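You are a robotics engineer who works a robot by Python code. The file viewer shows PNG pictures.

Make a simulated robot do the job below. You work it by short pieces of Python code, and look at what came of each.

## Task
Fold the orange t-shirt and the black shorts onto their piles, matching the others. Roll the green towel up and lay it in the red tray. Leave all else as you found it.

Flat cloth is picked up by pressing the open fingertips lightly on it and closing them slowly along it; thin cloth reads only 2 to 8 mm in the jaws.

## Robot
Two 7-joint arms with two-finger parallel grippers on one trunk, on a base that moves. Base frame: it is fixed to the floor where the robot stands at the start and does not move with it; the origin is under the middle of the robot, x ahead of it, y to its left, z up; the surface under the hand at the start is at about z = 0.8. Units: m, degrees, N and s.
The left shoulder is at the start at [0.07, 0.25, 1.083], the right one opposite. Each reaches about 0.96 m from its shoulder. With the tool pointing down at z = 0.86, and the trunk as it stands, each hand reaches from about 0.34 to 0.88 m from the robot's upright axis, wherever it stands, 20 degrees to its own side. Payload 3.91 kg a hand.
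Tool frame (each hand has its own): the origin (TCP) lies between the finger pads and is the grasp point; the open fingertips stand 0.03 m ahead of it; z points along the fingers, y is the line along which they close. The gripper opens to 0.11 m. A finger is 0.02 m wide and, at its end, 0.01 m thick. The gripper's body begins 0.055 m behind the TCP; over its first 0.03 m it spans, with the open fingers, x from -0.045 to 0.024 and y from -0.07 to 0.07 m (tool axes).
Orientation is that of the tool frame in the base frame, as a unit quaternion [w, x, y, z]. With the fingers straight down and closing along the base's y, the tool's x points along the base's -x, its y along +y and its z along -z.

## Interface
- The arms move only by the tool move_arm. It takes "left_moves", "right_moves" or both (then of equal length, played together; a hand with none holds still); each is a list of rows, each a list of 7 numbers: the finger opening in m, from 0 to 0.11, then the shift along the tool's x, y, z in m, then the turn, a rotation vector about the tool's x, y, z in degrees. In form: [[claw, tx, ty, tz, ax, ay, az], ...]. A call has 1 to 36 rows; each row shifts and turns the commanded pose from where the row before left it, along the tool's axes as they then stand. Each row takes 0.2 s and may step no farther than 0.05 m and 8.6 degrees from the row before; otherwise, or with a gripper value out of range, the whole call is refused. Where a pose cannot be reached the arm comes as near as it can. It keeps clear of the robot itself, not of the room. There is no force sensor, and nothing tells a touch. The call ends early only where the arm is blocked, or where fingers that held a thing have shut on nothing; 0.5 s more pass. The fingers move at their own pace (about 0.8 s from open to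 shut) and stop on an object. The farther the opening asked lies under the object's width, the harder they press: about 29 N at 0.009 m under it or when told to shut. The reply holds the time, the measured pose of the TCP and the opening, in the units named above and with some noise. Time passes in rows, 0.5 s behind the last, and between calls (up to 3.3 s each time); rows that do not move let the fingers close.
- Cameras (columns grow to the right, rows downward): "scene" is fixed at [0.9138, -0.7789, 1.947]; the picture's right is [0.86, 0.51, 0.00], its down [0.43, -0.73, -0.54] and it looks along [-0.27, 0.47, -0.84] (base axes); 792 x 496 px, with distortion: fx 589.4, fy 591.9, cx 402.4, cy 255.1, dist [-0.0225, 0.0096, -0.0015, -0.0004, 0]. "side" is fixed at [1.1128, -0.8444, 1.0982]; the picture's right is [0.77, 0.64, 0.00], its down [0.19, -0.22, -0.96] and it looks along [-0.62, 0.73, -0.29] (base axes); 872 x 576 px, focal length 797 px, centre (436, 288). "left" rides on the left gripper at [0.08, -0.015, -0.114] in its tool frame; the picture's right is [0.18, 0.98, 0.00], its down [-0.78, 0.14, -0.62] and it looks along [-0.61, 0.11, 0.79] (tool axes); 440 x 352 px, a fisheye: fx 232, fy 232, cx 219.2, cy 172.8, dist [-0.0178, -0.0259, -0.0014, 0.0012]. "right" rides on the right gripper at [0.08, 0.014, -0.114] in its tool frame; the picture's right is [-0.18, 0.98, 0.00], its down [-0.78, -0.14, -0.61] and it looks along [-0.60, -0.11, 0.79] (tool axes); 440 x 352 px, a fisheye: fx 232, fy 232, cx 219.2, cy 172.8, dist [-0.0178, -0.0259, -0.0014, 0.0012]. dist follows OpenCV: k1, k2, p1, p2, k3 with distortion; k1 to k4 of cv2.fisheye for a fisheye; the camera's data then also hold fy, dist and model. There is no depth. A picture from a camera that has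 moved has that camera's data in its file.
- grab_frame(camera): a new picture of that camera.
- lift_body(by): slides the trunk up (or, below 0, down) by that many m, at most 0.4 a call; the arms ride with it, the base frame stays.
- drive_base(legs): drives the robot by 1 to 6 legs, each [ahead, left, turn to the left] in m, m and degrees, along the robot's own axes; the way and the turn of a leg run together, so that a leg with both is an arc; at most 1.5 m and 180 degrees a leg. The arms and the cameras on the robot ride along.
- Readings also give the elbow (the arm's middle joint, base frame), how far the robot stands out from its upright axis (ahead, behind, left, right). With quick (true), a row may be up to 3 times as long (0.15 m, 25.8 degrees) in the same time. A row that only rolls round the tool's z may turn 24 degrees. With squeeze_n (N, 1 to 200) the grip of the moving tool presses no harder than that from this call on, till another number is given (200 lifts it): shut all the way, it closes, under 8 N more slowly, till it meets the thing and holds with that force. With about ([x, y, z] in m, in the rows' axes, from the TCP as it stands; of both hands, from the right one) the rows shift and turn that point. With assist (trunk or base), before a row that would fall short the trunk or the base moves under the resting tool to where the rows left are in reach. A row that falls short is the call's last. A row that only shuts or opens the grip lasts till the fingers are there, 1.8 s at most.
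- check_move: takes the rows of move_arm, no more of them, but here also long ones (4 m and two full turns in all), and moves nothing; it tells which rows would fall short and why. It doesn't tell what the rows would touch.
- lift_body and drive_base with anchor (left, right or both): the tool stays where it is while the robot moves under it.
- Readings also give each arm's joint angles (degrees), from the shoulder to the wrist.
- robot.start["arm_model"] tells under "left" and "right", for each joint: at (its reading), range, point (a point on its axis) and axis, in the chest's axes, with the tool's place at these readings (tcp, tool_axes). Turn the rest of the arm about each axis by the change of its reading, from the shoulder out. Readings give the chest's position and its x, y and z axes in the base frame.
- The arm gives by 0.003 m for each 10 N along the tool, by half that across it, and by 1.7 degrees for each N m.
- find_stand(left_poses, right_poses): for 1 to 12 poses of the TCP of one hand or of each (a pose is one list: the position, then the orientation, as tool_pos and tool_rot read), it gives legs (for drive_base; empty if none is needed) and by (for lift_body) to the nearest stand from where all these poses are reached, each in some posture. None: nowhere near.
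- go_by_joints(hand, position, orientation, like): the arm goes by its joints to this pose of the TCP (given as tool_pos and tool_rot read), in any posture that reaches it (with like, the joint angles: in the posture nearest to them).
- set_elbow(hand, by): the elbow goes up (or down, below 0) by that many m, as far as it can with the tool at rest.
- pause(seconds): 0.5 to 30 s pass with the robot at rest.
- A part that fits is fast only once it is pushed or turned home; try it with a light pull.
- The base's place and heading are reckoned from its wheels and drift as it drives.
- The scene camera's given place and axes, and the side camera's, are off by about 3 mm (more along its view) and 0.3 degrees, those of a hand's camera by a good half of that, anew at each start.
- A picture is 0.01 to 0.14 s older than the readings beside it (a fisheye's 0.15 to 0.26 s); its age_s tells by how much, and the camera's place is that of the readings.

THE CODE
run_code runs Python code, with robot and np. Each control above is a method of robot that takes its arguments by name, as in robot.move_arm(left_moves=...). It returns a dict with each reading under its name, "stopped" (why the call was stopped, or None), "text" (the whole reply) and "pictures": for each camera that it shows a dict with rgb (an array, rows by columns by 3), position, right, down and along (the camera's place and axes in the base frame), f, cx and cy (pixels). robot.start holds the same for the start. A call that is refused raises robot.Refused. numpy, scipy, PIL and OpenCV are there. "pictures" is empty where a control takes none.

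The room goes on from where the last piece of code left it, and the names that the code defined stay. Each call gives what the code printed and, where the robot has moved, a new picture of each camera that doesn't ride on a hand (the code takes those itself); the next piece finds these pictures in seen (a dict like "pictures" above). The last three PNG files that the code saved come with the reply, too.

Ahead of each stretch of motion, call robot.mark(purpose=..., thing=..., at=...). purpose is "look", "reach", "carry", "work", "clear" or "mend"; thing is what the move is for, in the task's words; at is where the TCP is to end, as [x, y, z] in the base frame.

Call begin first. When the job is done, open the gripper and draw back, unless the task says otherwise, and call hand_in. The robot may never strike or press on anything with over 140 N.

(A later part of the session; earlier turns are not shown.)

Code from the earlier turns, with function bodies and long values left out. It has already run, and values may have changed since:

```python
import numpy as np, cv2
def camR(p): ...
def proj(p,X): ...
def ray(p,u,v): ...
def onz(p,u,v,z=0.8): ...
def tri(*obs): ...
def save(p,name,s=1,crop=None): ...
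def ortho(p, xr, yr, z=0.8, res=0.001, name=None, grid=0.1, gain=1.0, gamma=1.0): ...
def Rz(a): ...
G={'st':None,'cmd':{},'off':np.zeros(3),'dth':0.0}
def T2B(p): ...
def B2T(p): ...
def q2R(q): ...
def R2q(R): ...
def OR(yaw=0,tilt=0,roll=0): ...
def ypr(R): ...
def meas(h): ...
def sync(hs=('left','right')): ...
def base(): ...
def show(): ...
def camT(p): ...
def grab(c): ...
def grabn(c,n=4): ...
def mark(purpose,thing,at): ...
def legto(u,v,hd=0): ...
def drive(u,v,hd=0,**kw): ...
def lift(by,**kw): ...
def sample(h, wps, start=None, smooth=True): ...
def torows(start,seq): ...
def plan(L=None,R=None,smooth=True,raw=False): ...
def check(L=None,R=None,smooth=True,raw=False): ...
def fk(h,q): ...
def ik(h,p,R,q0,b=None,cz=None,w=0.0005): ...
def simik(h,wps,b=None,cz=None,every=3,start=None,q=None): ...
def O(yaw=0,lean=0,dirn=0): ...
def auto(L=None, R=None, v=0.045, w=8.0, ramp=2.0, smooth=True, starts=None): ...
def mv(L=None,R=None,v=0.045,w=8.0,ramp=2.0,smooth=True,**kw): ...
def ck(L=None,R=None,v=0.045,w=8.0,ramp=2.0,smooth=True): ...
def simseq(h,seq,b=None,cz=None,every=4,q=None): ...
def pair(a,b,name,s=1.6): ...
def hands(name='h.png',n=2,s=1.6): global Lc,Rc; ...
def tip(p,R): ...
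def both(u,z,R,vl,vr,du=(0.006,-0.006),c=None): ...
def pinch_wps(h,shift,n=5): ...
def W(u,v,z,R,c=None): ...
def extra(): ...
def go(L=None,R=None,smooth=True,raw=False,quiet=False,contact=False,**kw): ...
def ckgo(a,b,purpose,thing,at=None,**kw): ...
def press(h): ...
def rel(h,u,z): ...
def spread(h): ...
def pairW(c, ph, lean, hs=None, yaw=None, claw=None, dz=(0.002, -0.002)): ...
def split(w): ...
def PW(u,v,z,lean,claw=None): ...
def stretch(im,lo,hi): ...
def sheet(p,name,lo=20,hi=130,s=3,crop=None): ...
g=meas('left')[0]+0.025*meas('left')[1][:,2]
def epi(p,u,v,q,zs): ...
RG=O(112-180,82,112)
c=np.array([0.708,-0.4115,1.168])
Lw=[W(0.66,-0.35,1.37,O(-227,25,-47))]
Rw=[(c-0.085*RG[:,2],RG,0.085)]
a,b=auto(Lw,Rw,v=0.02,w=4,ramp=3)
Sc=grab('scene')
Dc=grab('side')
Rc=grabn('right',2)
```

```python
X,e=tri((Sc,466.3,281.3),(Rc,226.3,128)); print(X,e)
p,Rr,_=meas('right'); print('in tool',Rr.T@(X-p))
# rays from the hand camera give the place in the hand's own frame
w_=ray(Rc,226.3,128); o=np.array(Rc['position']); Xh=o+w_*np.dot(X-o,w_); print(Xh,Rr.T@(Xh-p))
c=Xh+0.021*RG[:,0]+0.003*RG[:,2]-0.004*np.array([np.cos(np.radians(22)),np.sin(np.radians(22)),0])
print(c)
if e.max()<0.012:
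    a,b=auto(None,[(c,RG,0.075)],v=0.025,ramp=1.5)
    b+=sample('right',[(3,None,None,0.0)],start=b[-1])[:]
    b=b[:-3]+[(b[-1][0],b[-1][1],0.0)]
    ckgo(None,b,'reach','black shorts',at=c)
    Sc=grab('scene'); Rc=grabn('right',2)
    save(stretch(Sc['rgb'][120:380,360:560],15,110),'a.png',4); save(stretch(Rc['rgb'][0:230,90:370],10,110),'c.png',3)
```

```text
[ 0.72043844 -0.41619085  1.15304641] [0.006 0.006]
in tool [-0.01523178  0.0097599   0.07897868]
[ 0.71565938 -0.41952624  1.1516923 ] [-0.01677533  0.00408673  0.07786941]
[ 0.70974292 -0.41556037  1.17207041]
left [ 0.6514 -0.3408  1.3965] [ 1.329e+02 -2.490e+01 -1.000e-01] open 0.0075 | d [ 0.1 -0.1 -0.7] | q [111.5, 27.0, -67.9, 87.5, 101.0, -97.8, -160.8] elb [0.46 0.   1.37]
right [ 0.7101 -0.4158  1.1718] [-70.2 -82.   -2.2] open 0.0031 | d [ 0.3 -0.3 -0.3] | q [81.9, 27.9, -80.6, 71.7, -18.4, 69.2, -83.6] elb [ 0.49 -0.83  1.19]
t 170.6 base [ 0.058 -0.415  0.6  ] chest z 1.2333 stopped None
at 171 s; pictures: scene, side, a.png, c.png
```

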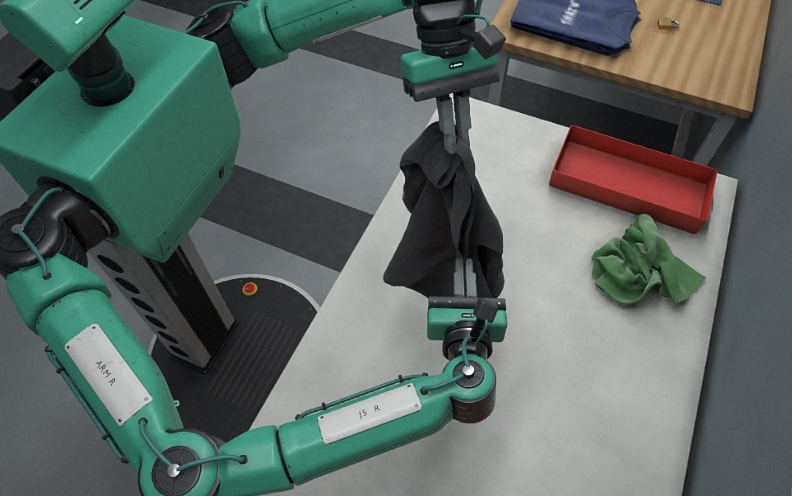

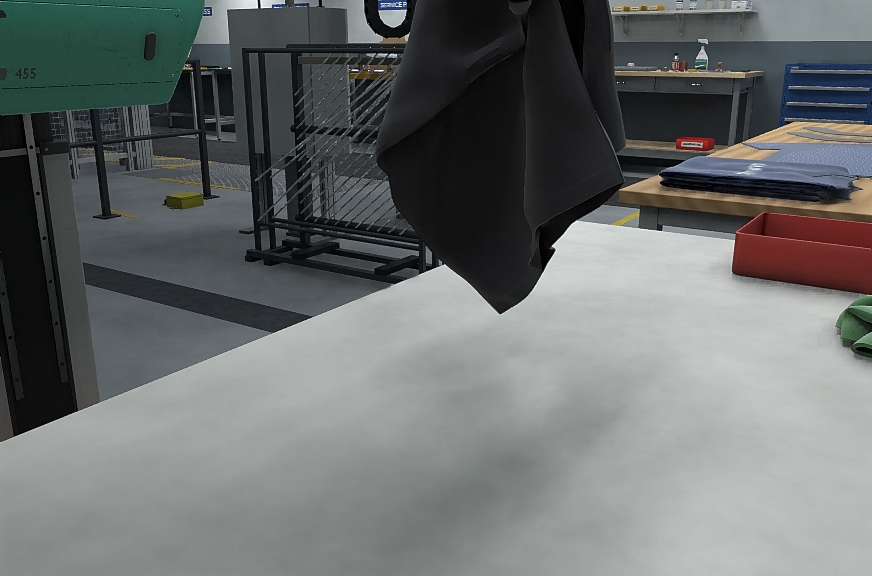

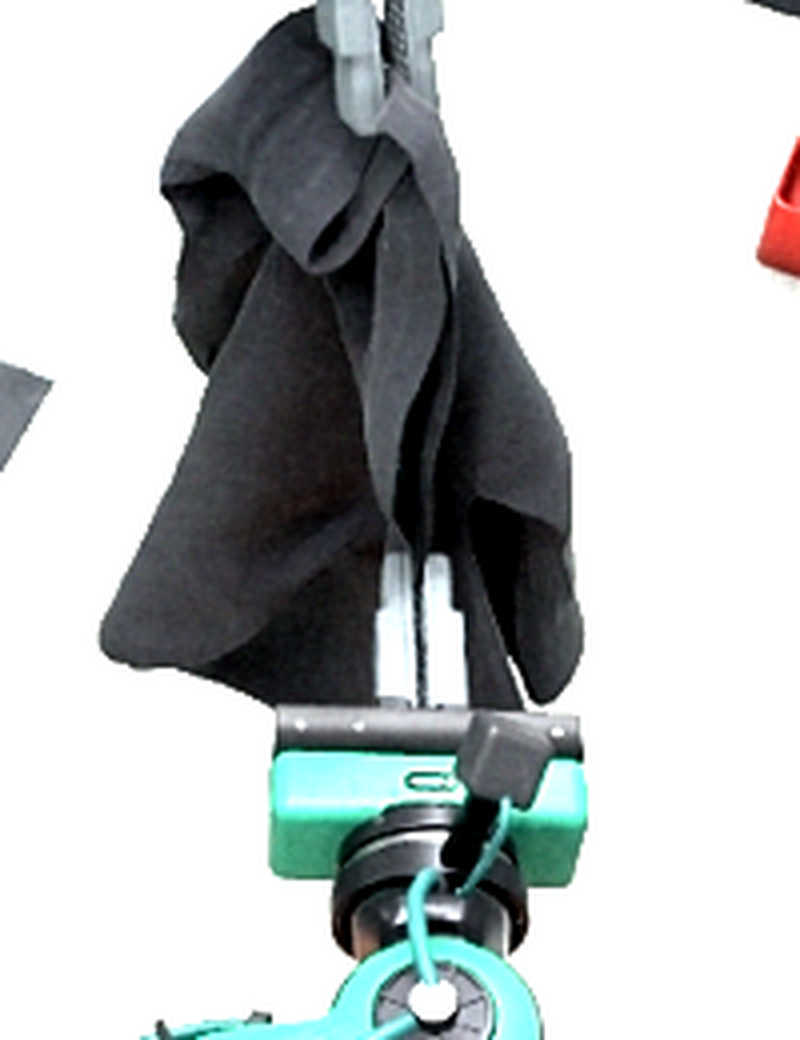

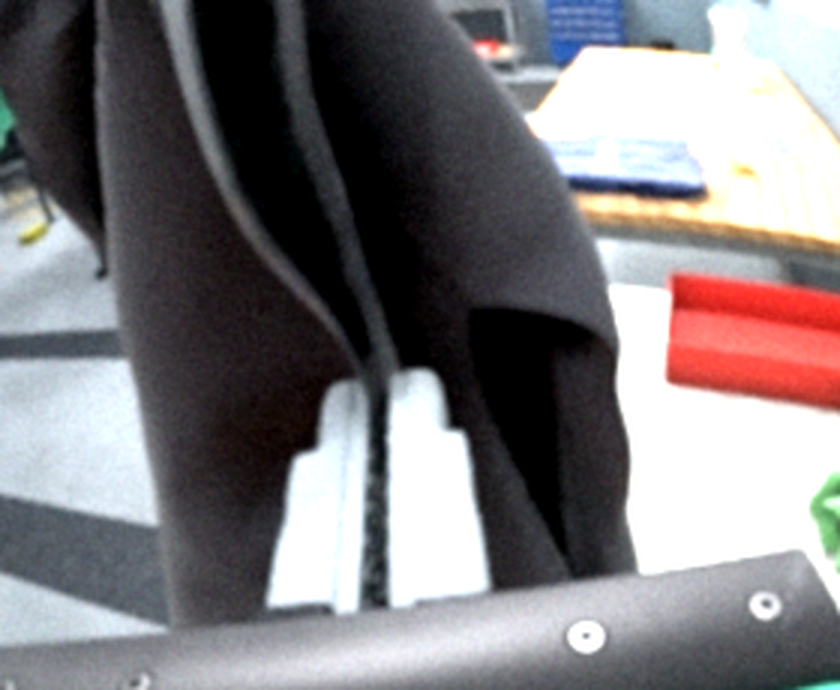

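```python
Lw=[W(0.675,-0.335,1.36,O(-200,28,-55)),W(0.69,-0.345,1.33,O(-165,35,-65))]
Rw=[W(0.70,-0.51,1.28,O(-80,50,95)),W(0.71,-0.53,1.43,O(-90,25,20))]
a,b=auto(Lw,Rw,v=0.03,w=6,ramp=3)
print('span',[round(float(np.linalg.norm((x[0]+0.025*x[1][:,2])-(y[0]+0.02*y[1][:,2]))),3) for x,y in zip(a,b)])
simseq('left',a,every=6); simseq('right',b,every=6)
ckgo(a,b,'work','black shorts',at=b[-1][0])
```

```text
span [0.212, 0.207, 0.202, 0.201, 0.203, 0.206, 0.205, 0.2, 0.194, 0.19, 0.189, 0.191, 0.194, 0.2, 0.208, 0.214, 0.217]
left 6 [ 0.66 -0.33  1.39] q [ 109.   29.  -68.   86.  102.  -95. -144.] err 0.000 0.0 elb [0.46 0.02 1.36]
left 12 [ 0.68 -0.32  1.37] q [ 107.   31.  -68.   86.  105.  -89. -121.] err 0.000 0.0 elb [0.46 0.03 1.34]
left 17 [ 0.68 -0.33  1.35] q [ 104.   32.  -69.   87.  105.  -84. -104.] err 0.000 0.0 elb [0.46 0.04 1.33]
right 6 [ 0.7  -0.52  1.27] q [101.  40. -88.  80. -32.  70. -66.] err 0.000 0.0 elb [ 0.44 -0.9   1.3 ]
right 12 [ 0.7  -0.53  1.38] q [125.  35. -98.  80. -53.  78. -47.] err 0.000 0.0 elb [ 0.41 -0.87  1.43]
right 17 [ 0.7  -0.53  1.46] q [ 137.   26. -104.   74.  -64.   87.  -41.] err 0.000 0.0 elb [ 0.38 -0.82  1.5 ]
left [ 0.6825 -0.3313  1.3566] [-163.2   -5.8   35.2] open 0.0077 | d [-0.3 -1.9  2. ] | q [105.1, 33.0, -68.9, 88.8, 105.8, -83.4, -103.4] elb [0.46 0.04 1.33]
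right [ 0.6991 -0.5332  1.456 ] [-88.2  -8.4  23.3] open 0.0031 | d [ 1.   1.1 -1.2] | q [137.2, 26.1, -103.4, 74.9, -63.5, 87.0, -40.9] elb [ 0.39 -0.82  1.5 ]
t 176.1 base [ 0.058 -0.415  0.6  ] chest z 1.2331 stopped None
at 176 s; pictures: scene, side
```

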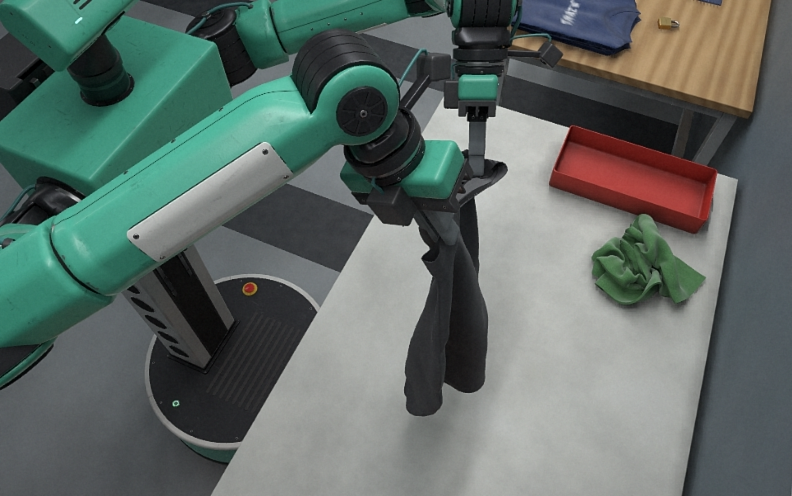

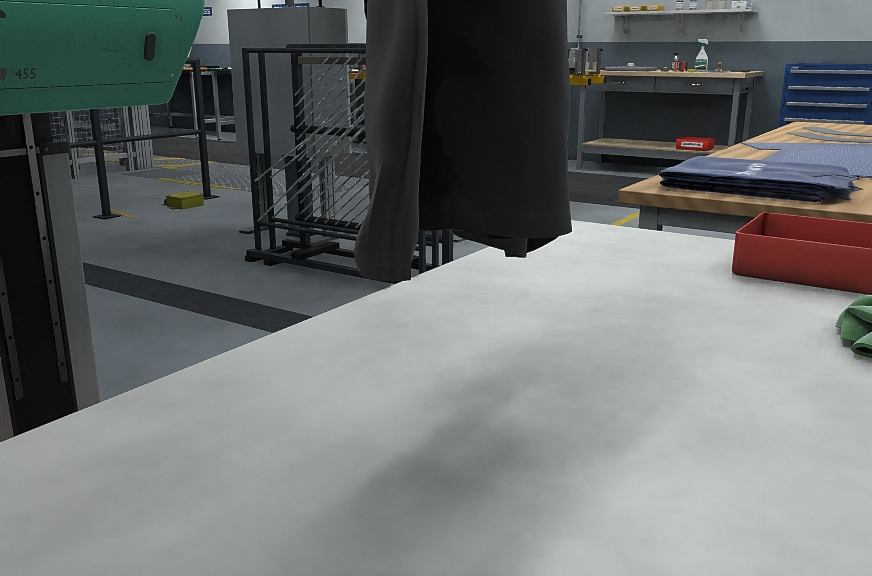

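```python
p,Rl,_=G['cmd']['left']
a=sample('left',[(2,p-0.004*Rl[:,2],None,0.05),(2,p-0.04*Rl[:,2],None,0.08)])
a2,_=auto([([0.68,-0.24,1.30],O(-130,58,-78),0.085),([0.69,-0.27,1.15],O(-90,80,-90),0.085)],None,starts={'left':a[-1]},ramp=1.5)
simseq('left',a+a2,every=4)
ckgo(a+a2,None,'reach','black shorts',at=[0.7,-0.42,1.14])
```

```text
left 4 [ 0.67 -0.31  1.39] q [ 107.   34.  -68.   86.  108.  -87. -105.] err 0.000 0.0 elb [0.45 0.05 1.34]
left 8 [ 0.68 -0.25  1.34] q [ 97.  44. -64.  91. 117. -77. -93.] err 0.000 0.0 elb [0.41 0.11 1.28]
left 12 [ 0.68 -0.24  1.27] q [ 85.  50. -63.  94. 128. -65. -82.] err 0.000 0.0 elb [0.39 0.14 1.22]
left 16 [ 0.69 -0.25  1.19] q [ 72.  50. -64.  91. 142. -59. -74.] err 0.000 0.0 elb [0.38 0.13 1.16]
left 18 [ 0.69 -0.27  1.15] q [ 67.  48. -64.  90. 146. -56. -72.] err 0.000 0.0 elb [0.38 0.12 1.13]
left [ 0.6901 -0.27    1.1504] [-90.2  80.1   0.2] open 0.0831 | d [0.1 0.  0.4] | q [66.3, 48.4, -62.3, 91.7, 145.4, -55.5, -71.2] elb [0.38 0.13 1.13]
right [ 0.6992 -0.5345  1.4566] [-88.2  -8.4  23.4] open 0.0031 | d [ 1.1 -0.1 -0.6] | q [137.2, 26.3, -103.3, 74.9, -63.5, 87.0, -41.0] elb [ 0.39 -0.82  1.5 ]
t 184.5 base [ 0.058 -0.415  0.6  ] chest z 1.233 stopped None
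at 185 s; pictures: scene, side
```

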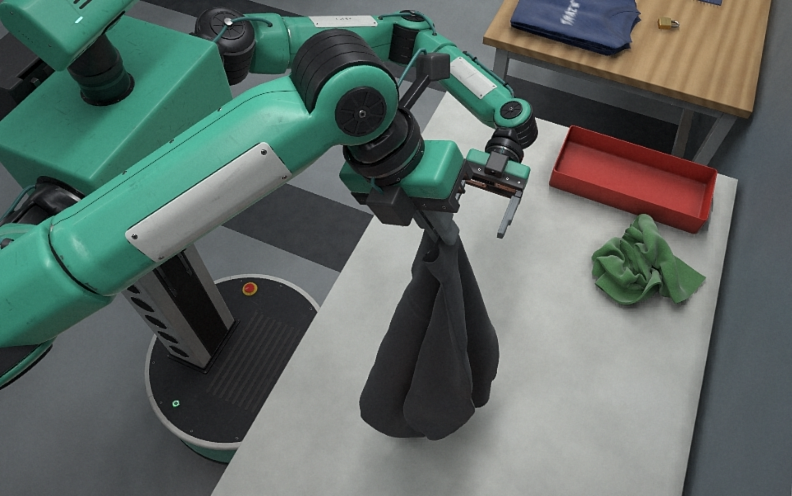

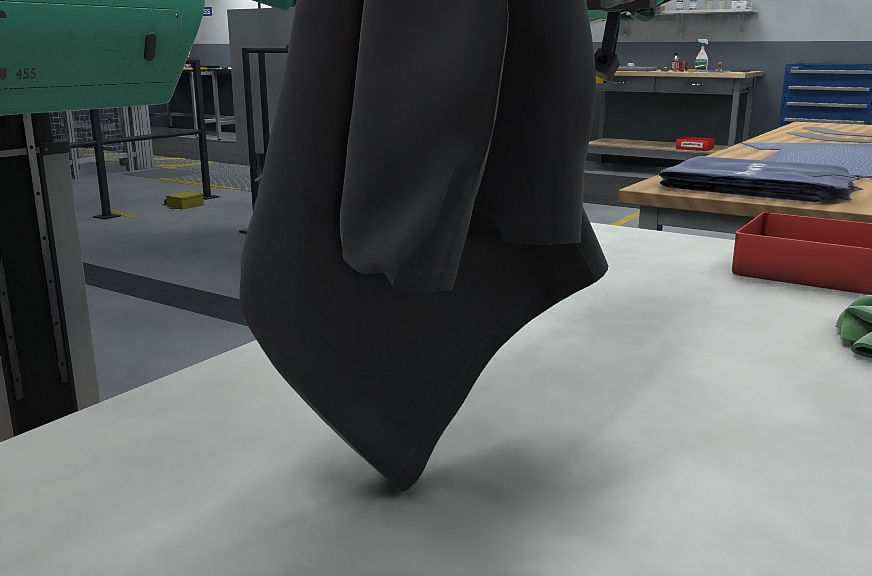

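```python
Sc=grab('scene'); Dc=grab('side'); Lc=grabn('left',2)
save(stretch(Sc['rgb'][150:450,360:560],15,110),'a.png',3.5); save(stretch(Lc['rgb'][0:230,60:380],10,110),'c.png',4)
```

```text
at 187 s; pictures: a.png, c.png
```

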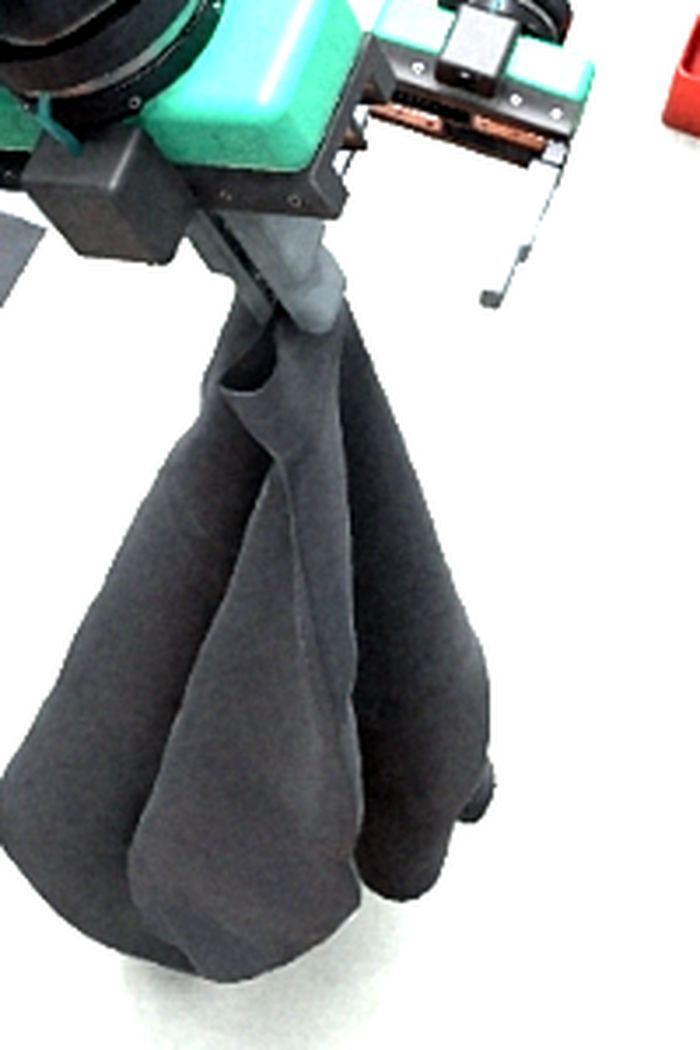

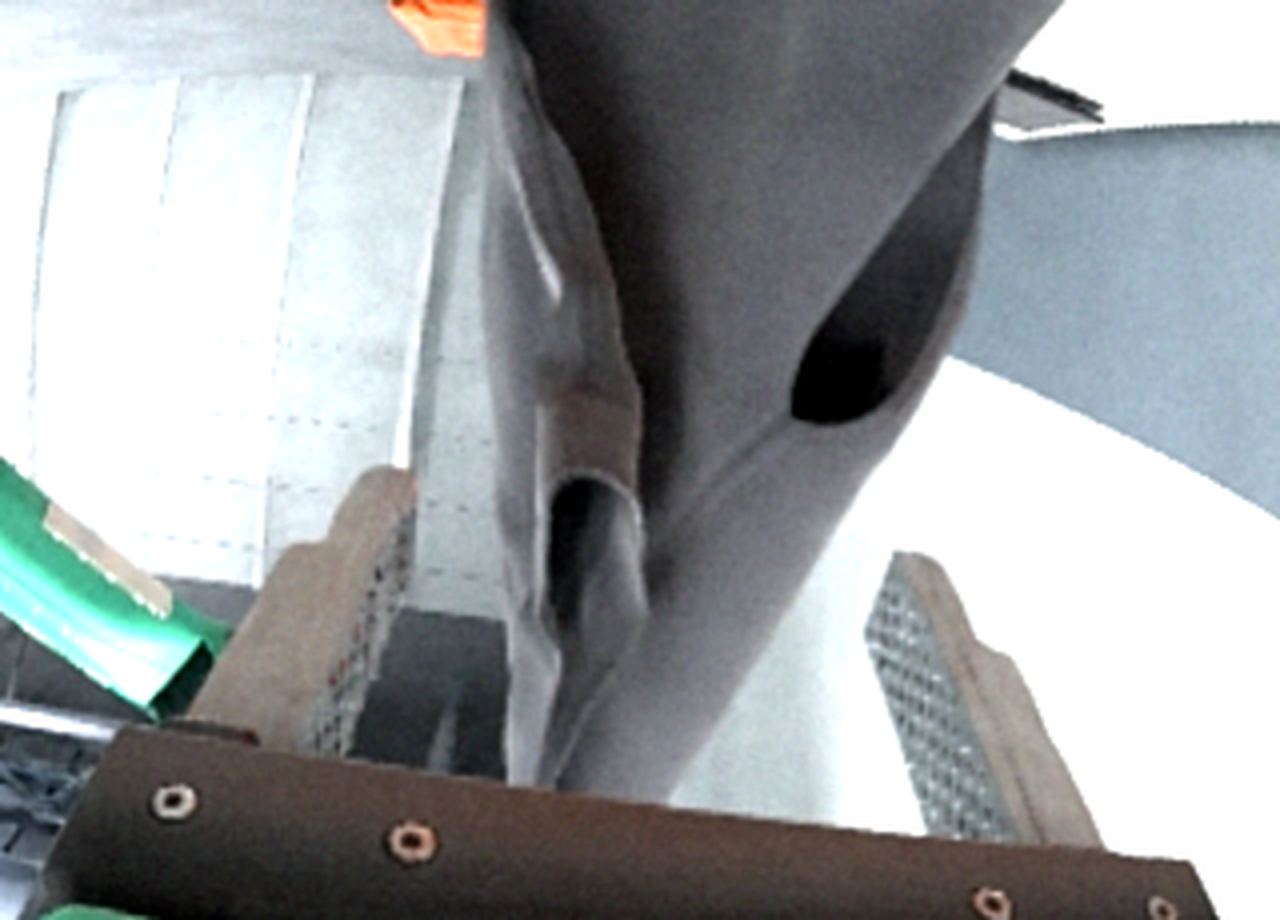

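```python
Lc1=grabn('left',3)
save(stretch(Lc1['rgb'][60:200,150:280],10,110),'c.png',6)
g=meas('right')[0]+0.025*meas('right')[1][:,2]; print(g)
w_=ray(Lc1,208.75,118); o=np.array(Lc1['position']); print(o,w_)
for d in (0.22,0.25,0.28,0.31,0.34,0.37):
    X=o+d*w_; print(d,X.round(3),np.linalg.norm(X-g).round(3),proj(Sc,X).round(0),proj(Dc,X).round(0))
```

```text
[ 0.70898902 -0.53076401  1.4339045 ]
[ 0.67516914 -0.1440592   1.0916    ] [ 0.03088097 -0.96730577  0.25172586]
0.22 [ 0.682 -0.357  1.147] 0.337 [453. 247.] [510. -16.]
0.25 [ 0.683 -0.386  1.155] 0.316 [447. 258.] [493. -29.]
0.28 [ 0.684 -0.415  1.162] 0.297 [441. 270.] [475. -43.]
0.31 [ 0.685 -0.444  1.17 ] 0.279 [435. 283.] [456. -58.]
0.34 [ 0.686 -0.473  1.177] 0.264 [428. 296.] [434. -74.]
0.37 [ 0.687 -0.502  1.185] 0.252 [422. 310.] [410. -93.]
at 191 s; pictures: c.png
```

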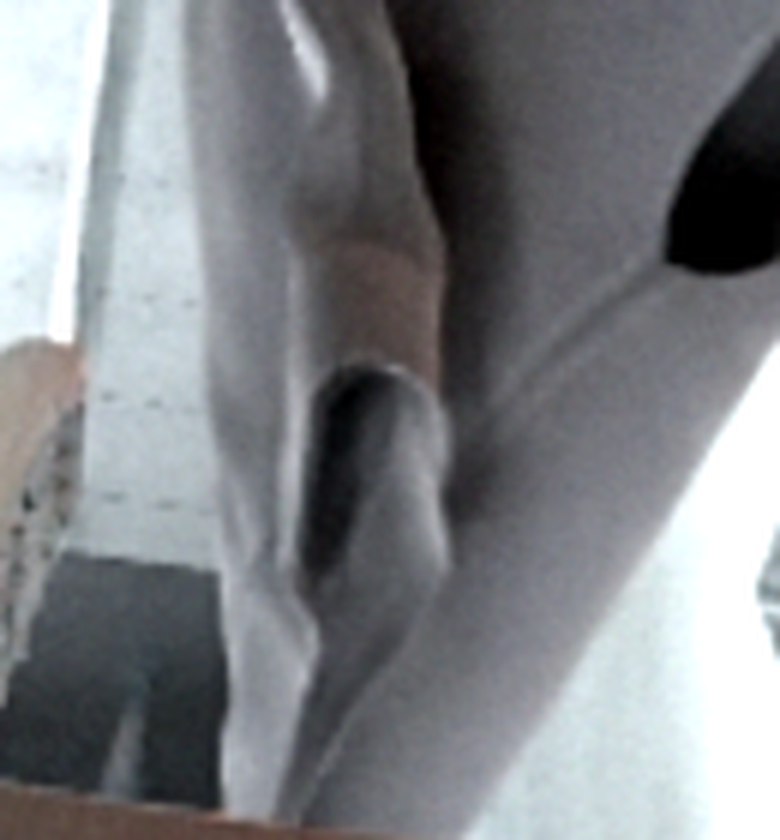

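```python
RL=O(-90,66,-90)
a,_=auto([([0.683,-0.305,1.193],RL,0.075)],None,v=0.025,w=5,ramp=1.5)
ckgo(a,None,'reach','black shorts',at=[0.683,-0.37,1.17])
Lc2=grabn('left',3)
im=stretch(Lc2['rgb'],10,110).copy()
for d in (0.22,0.25,0.28):
    uv=proj(Lc2,o+d*w_); print(d,uv.round(1))
save(im[30:200,140:300],'c.png',6)
```

```text
left [ 0.6838 -0.3053  1.1937] [-90.2  65.9   0.3] open 0.0762 | d [ 0.8 -0.3  0.7] | q [80.1, 45.9, -69.7, 94.4, 132.9, -57.0, -53.8] elb [0.41 0.11 1.19]
right [ 0.6992 -0.5344  1.4566] [-88.2  -8.4  23.4] open 0.0031 | d [ 1.1 -0.  -0.6] | q [137.2, 26.3, -103.3, 74.9, -63.5, 87.0, -41.0] elb [ 0.39 -0.82  1.5 ]
t 195.9 base [ 0.058 -0.415  0.7  ] chest z 1.233 stopped None
0.22 [221.6  93.4]
0.25 [218.7 104.3]
0.28 [216.4 112.7]
at 196 s; pictures: scene, side, c.png
```

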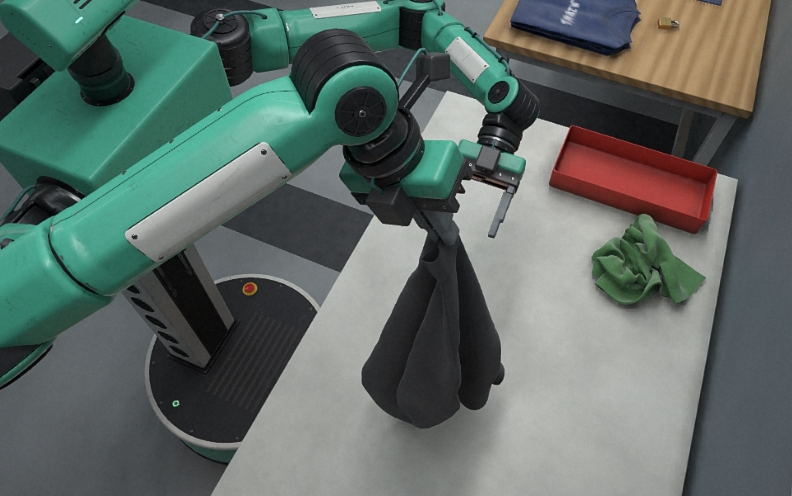

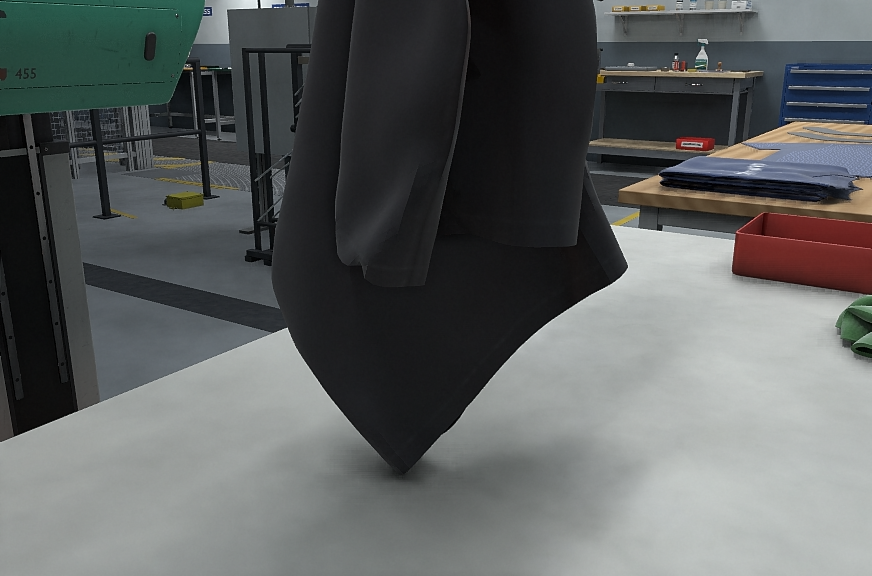

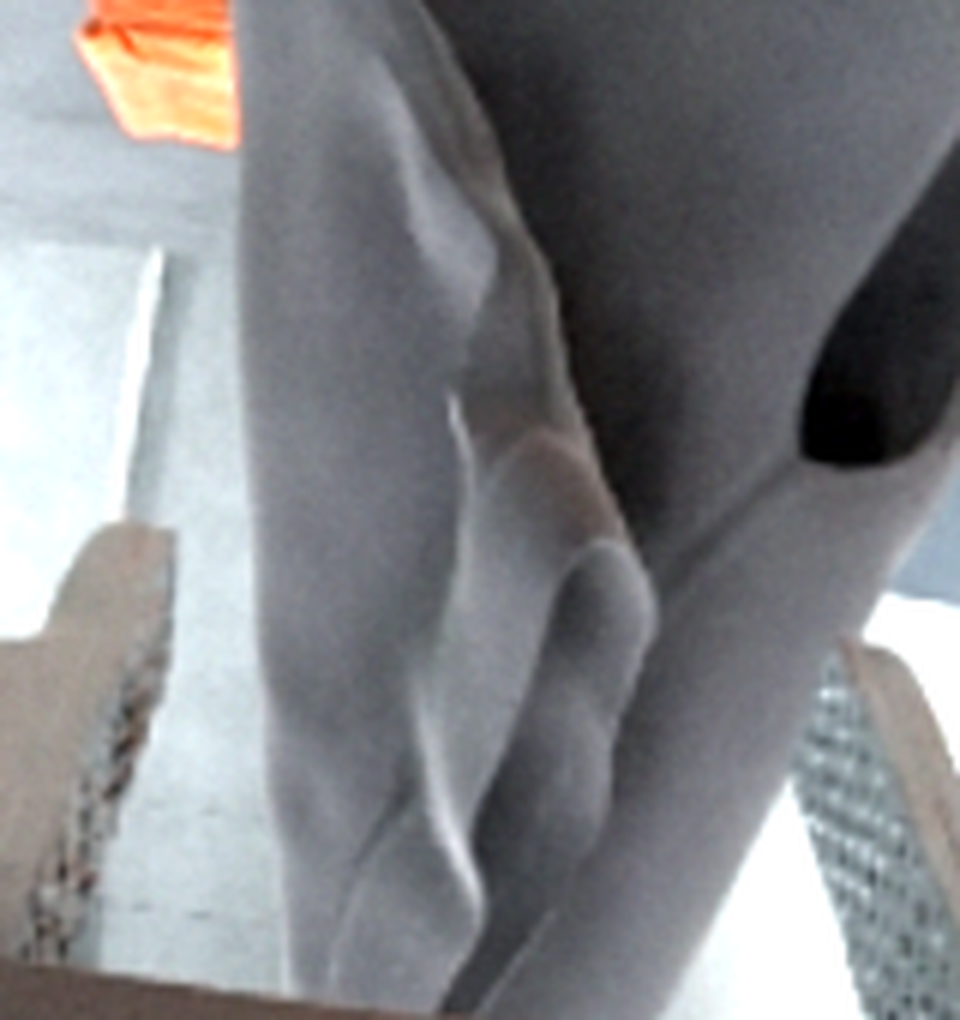

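```python
fr=[]
for i in range(12):
    p_=grab('left'); fr.append(p_)
    if i<11: grab('side')
ims=[stretch(f['rgb'][70:170,180:280],10,110) for f in fr]
save(np.vstack([np.hstack(ims[:6]),np.hstack(ims[6:])]),'c.png',2.5)
```

```text
at 196 s; pictures: c.png
```

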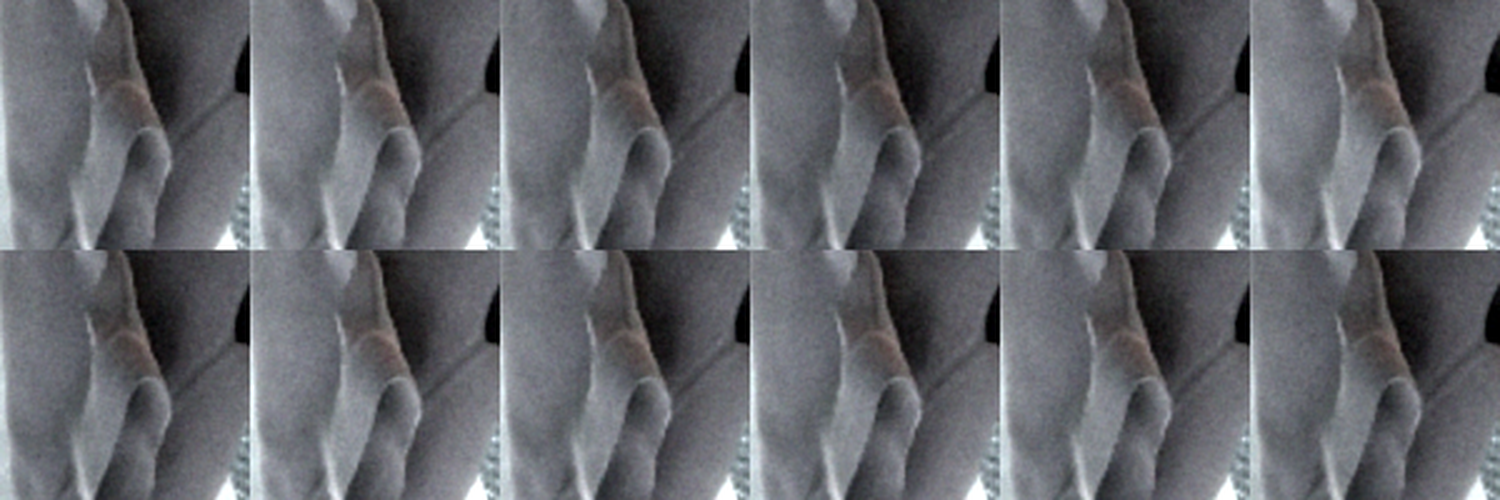

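```python
Lc2=grabn('left',8); Rc=grabn('right',6); Sc=grabn('scene',3)
print(tri((Lc1,211.3,121),(Lc2,240,120.5)))
w2=ray(Lc2,240,120.5); o2=np.array(Lc2['position'])
for d in (0.17,0.2,0.22,0.24,0.26,0.28,0.30):
    X=o2+d*w2; print(d,X.round(3),np.linalg.norm(X-g).round(3),'L1',proj(Lc1,X).round(0),'R',proj(Rc,X).round(0),'S',proj(Sc,X).round(0))
save(stretch(Rc['rgb'][0:200,60:340],10,110),'c.png',4)
```

```text
(array([ 0.6956538 , -0.38643817,  1.16208753]), array([0.0104, 0.0104]))
0.17 [ 0.697 -0.336  1.166] 0.331 L1 [222. 147.] R [133.   4.] S [467. 234.]
0.2 [ 0.702 -0.366  1.166] 0.314 L1 [225. 137.] R [139.  17.] S [464. 249.]
0.22 [ 0.705 -0.386  1.166] 0.304 L1 [227. 131.] R [143.  27.] S [461. 259.]
0.24 [ 0.708 -0.406  1.166] 0.296 L1 [229. 127.] R [147.  36.] S [459. 270.]
0.26 [ 0.712 -0.425  1.166] 0.288 L1 [230. 123.] R [151.  46.] S [456. 281.]
0.28 [ 0.715 -0.445  1.166] 0.281 L1 [232. 119.] R [156.  55.] S [453. 292.]
0.3 [ 0.718 -0.465  1.166] 0.276 L1 [233. 116.] R [160.  65.] S [450. 303.]
at 196 s; pictures: c.png
```

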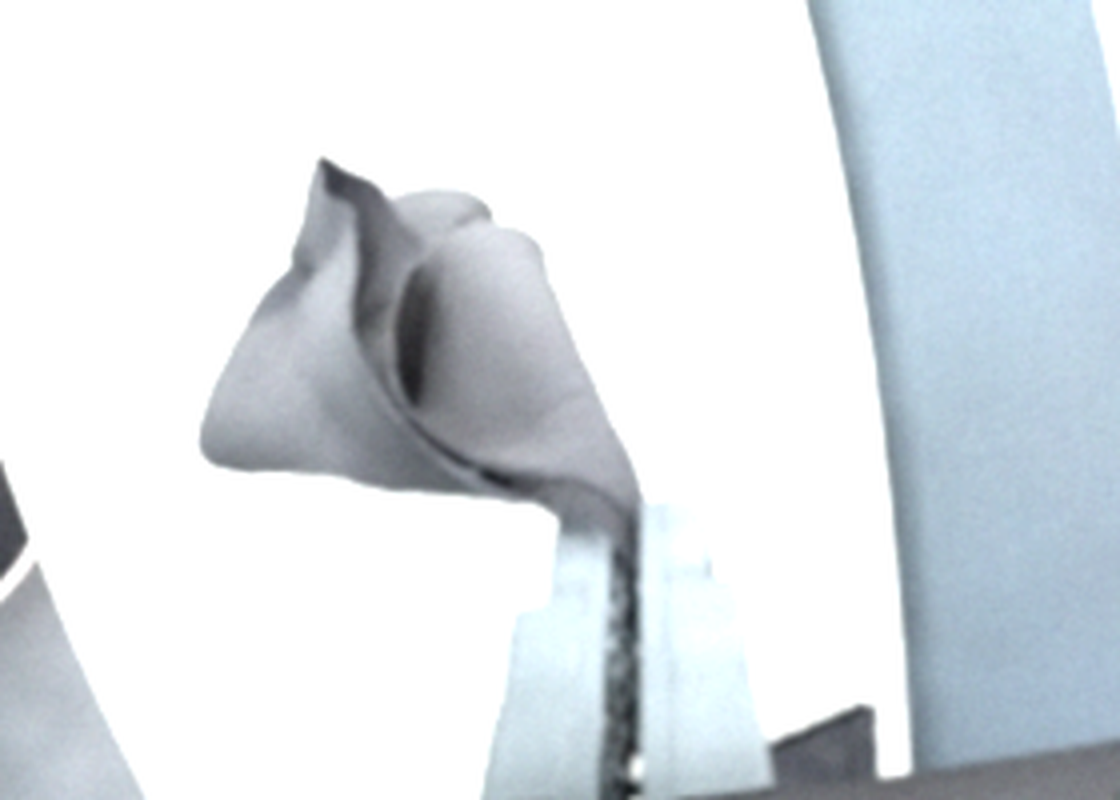

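```python
X,e=tri((Lc2,240,120.5),(Rc,140.8,39.5)); print(X,e)
Xh=o2+w2*np.dot(X-o2,w2)
RL=O(-98,63,-98)
c=Xh-0.024*RL[:,0]+0.008*RL[:,2]+np.array([-0.003,0,0]); print(c)
a,_=auto([(c-0.05*RL[:,2],RL,0.07),(c,RL,0.065)],None,v=0.028,w=5,ramp=1.5)
if ckgo(a,None,'reach','black shorts',at=c,quiet=True):
    L3=grabn('left',2); save(stretch(L3['rgb'][30:200,130:330],10,110),'a.png',4)
    go([(1,None,None,0.0)])
    L4=grabn('left',2); save(stretch(L4['rgb'][30:200,130:330],10,110),'b.png',4)
```

```text
[ 0.70279655 -0.40772462  1.16550219] [0.006 0.006]
[ 0.70319185 -0.42459627  1.18385786]
left [ 0.7041 -0.4251  1.1845] [-97.8  63.3  -0.2] open 0.0032 | d [ 0.9 -0.5  0.6] | q [82.9, 28.9, -72.9, 83.1, 130.2, -59.5, -54.7] elb [0.48 0.02 1.2 ]
right [ 0.6991 -0.5349  1.4564] [-88.2  -8.4  23.4] open 0.0031 | d [ 1.  -0.6 -0.8] | q [137.2, 26.3, -103.3, 75.1, -63.5, 87.0, -40.9] elb [ 0.39 -0.82  1.5 ]
t 200.3 base [ 0.058 -0.415  0.6  ] chest z 1.2335 stopped None
at 201 s; pictures: scene, side, a.png, b.png
```

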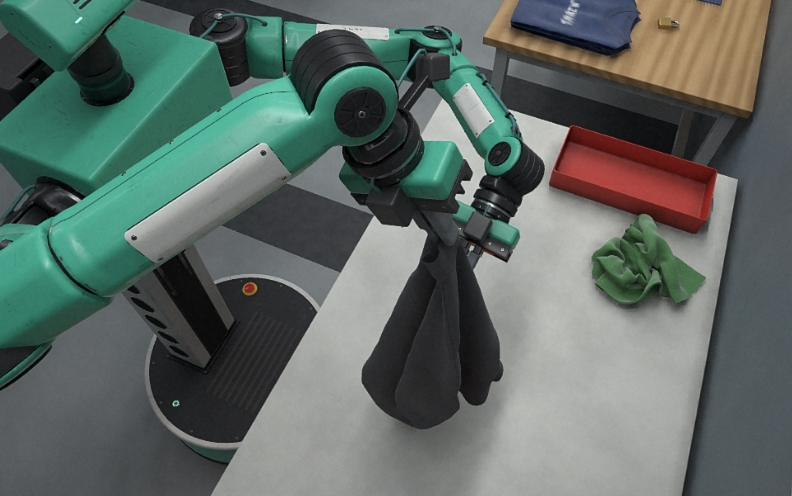

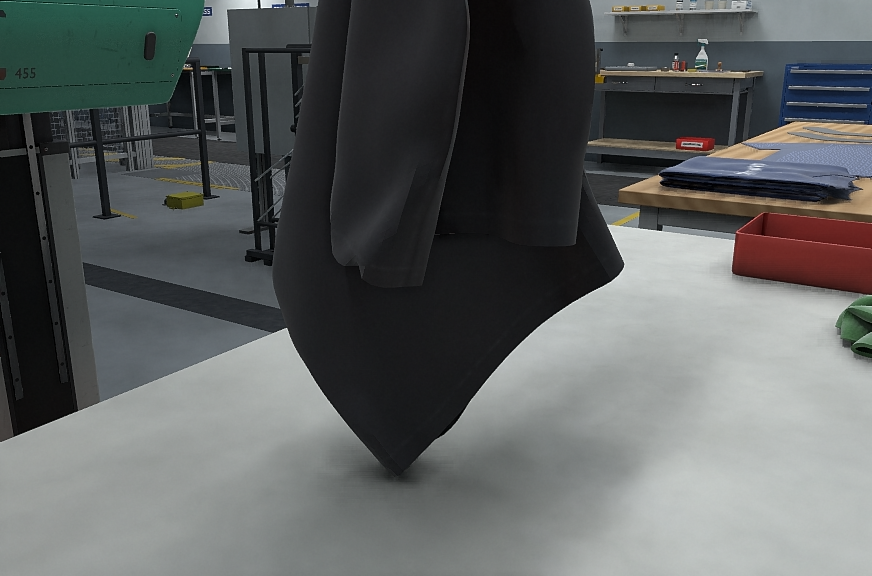

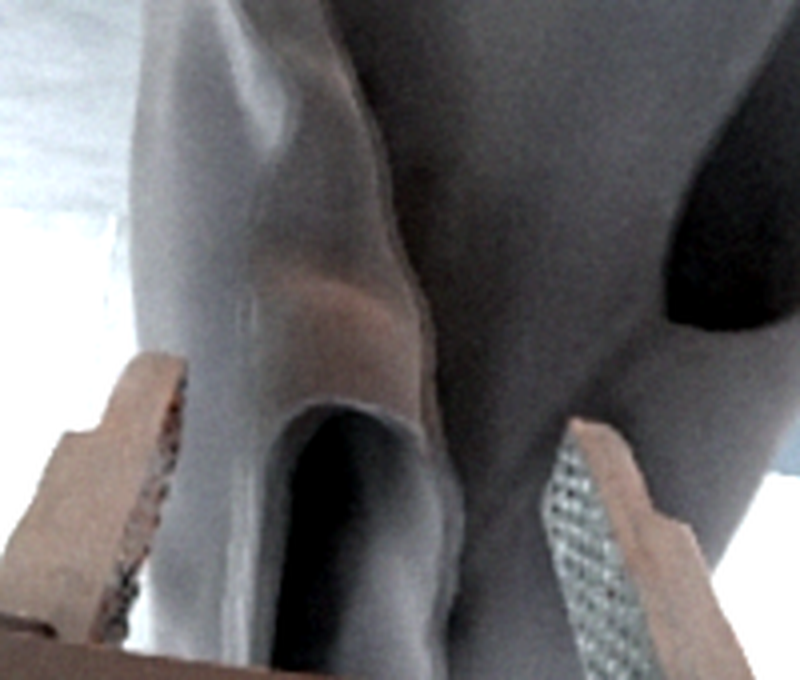

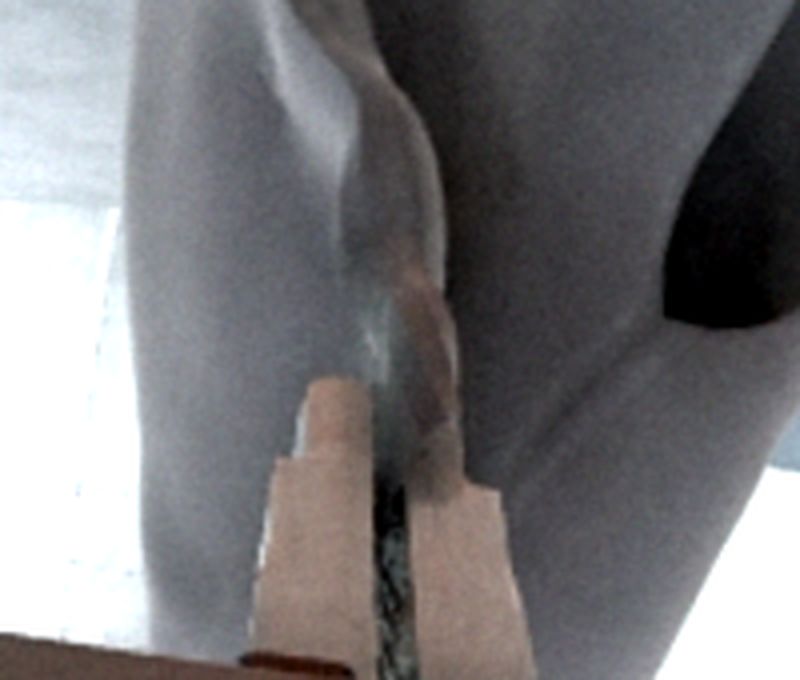

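```python
l1=W(0.70,-0.36,1.26,O(-100,38,-95)); r1=W(0.68,-0.575,1.40,O(-100,18,10))
l2,r2=pairW([0.67,-0.42,1.34],-130,8,hs=0.148)
a,b=auto([l1,l2],[r1,r2],v=0.03,w=6,ramp=3)
print('span',[round(float(np.linalg.norm((x[0]+0.022*x[1][:,2])-(y[0]+0.022*y[1][:,2]))),3) for x,y in zip(a,b)])
simseq('left',a,every=6); simseq('right',b,every=6)
ckgo(a,b,'work','black shorts')
```

```text
span [0.273, 0.267, 0.261, 0.261, 0.263, 0.262, 0.261, 0.262, 0.264, 0.268, 0.274, 0.28, 0.288, 0.293, 0.296]
left 6 [ 0.7  -0.34  1.29] q [102.  31. -79.  78. 123. -82. -49.] err 0.000 0.0 elb [0.47 0.03 1.31]
left 12 [ 0.74 -0.31  1.36] q [ 114.   19.  -84.   60.  112. -103.  -77.] err 0.000 0.0 elb [ 0.47 -0.05  1.4 ]
left 15 [ 0.76 -0.3   1.37] q [ 117.   15.  -88.   53.  106. -105.  -89.] err 0.000 0.0 elb [ 0.47 -0.08  1.41]
right 6 [ 0.67 -0.58  1.43] q [ 138.   30. -107.   80.  -62.   92.  -31.] err 0.000 0.0 elb [ 0.37 -0.85  1.5 ]
right 12 [ 0.6  -0.55  1.38] q [ 142.   29. -112.   91.  -55.   94.   -2.] err 0.000 0.0 elb [ 0.35 -0.84  1.51]
right 15 [ 0.57 -0.53  1.37] q [ 144.   27. -113.   95.  -51.   94.   10.] err 0.000 0.0 elb [ 0.35 -0.83  1.52]
left [ 0.7624 -0.304   1.3712] [-1.297e+02 -1.000e-01  8.100e+00] open 0.0032 | d [ 0.5 -0.1 -0.5] | q [116.9, 15.8, -86.5, 55.0, 105.5, -105.0, -87.1] elb [ 0.47 -0.07  1.41]
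right [ 0.5729 -0.5319  1.3672] [-129.7    0.     8.1] open 0.0031 | d [ 1.2 -1.2 -0.5] | q [144.5, 27.2, -112.5, 95.9, -51.0, 94.0, 9.7] elb [ 0.35 -0.83  1.53]
t 206.4 base [ 0.058 -0.415  0.6  ] chest z 1.2333 stopped None
at 207 s; pictures: scene, side
```

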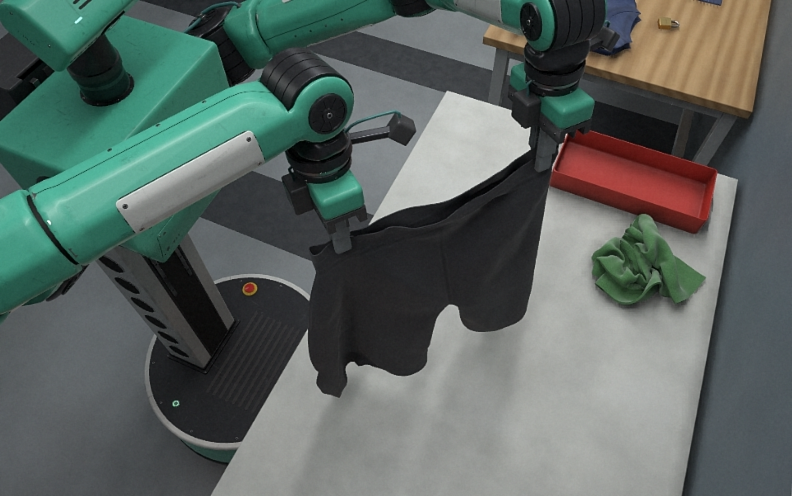

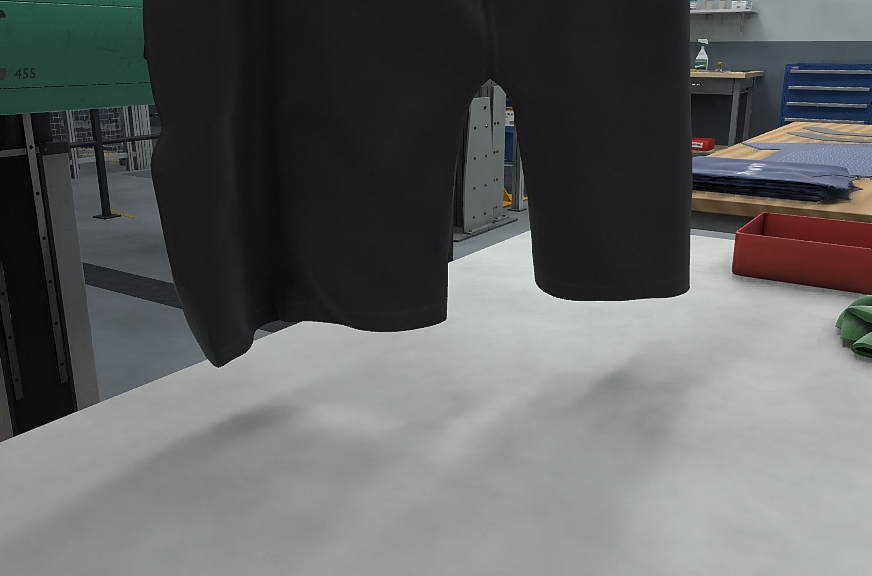

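```python
Sc=grab('scene'); Dc=grab('side'); Lc=grab('left'); Rc=grab('right')
save(stretch(Sc['rgb'][100:450,280:600],15,110),'a.png',3); save(stretch(np.hstack([Lc['rgb'][0:230],Rc['rgb'][0:230]]),10,130),'c.png',1.8)
```

```text
at 209 s; pictures: a.png, c.png
```

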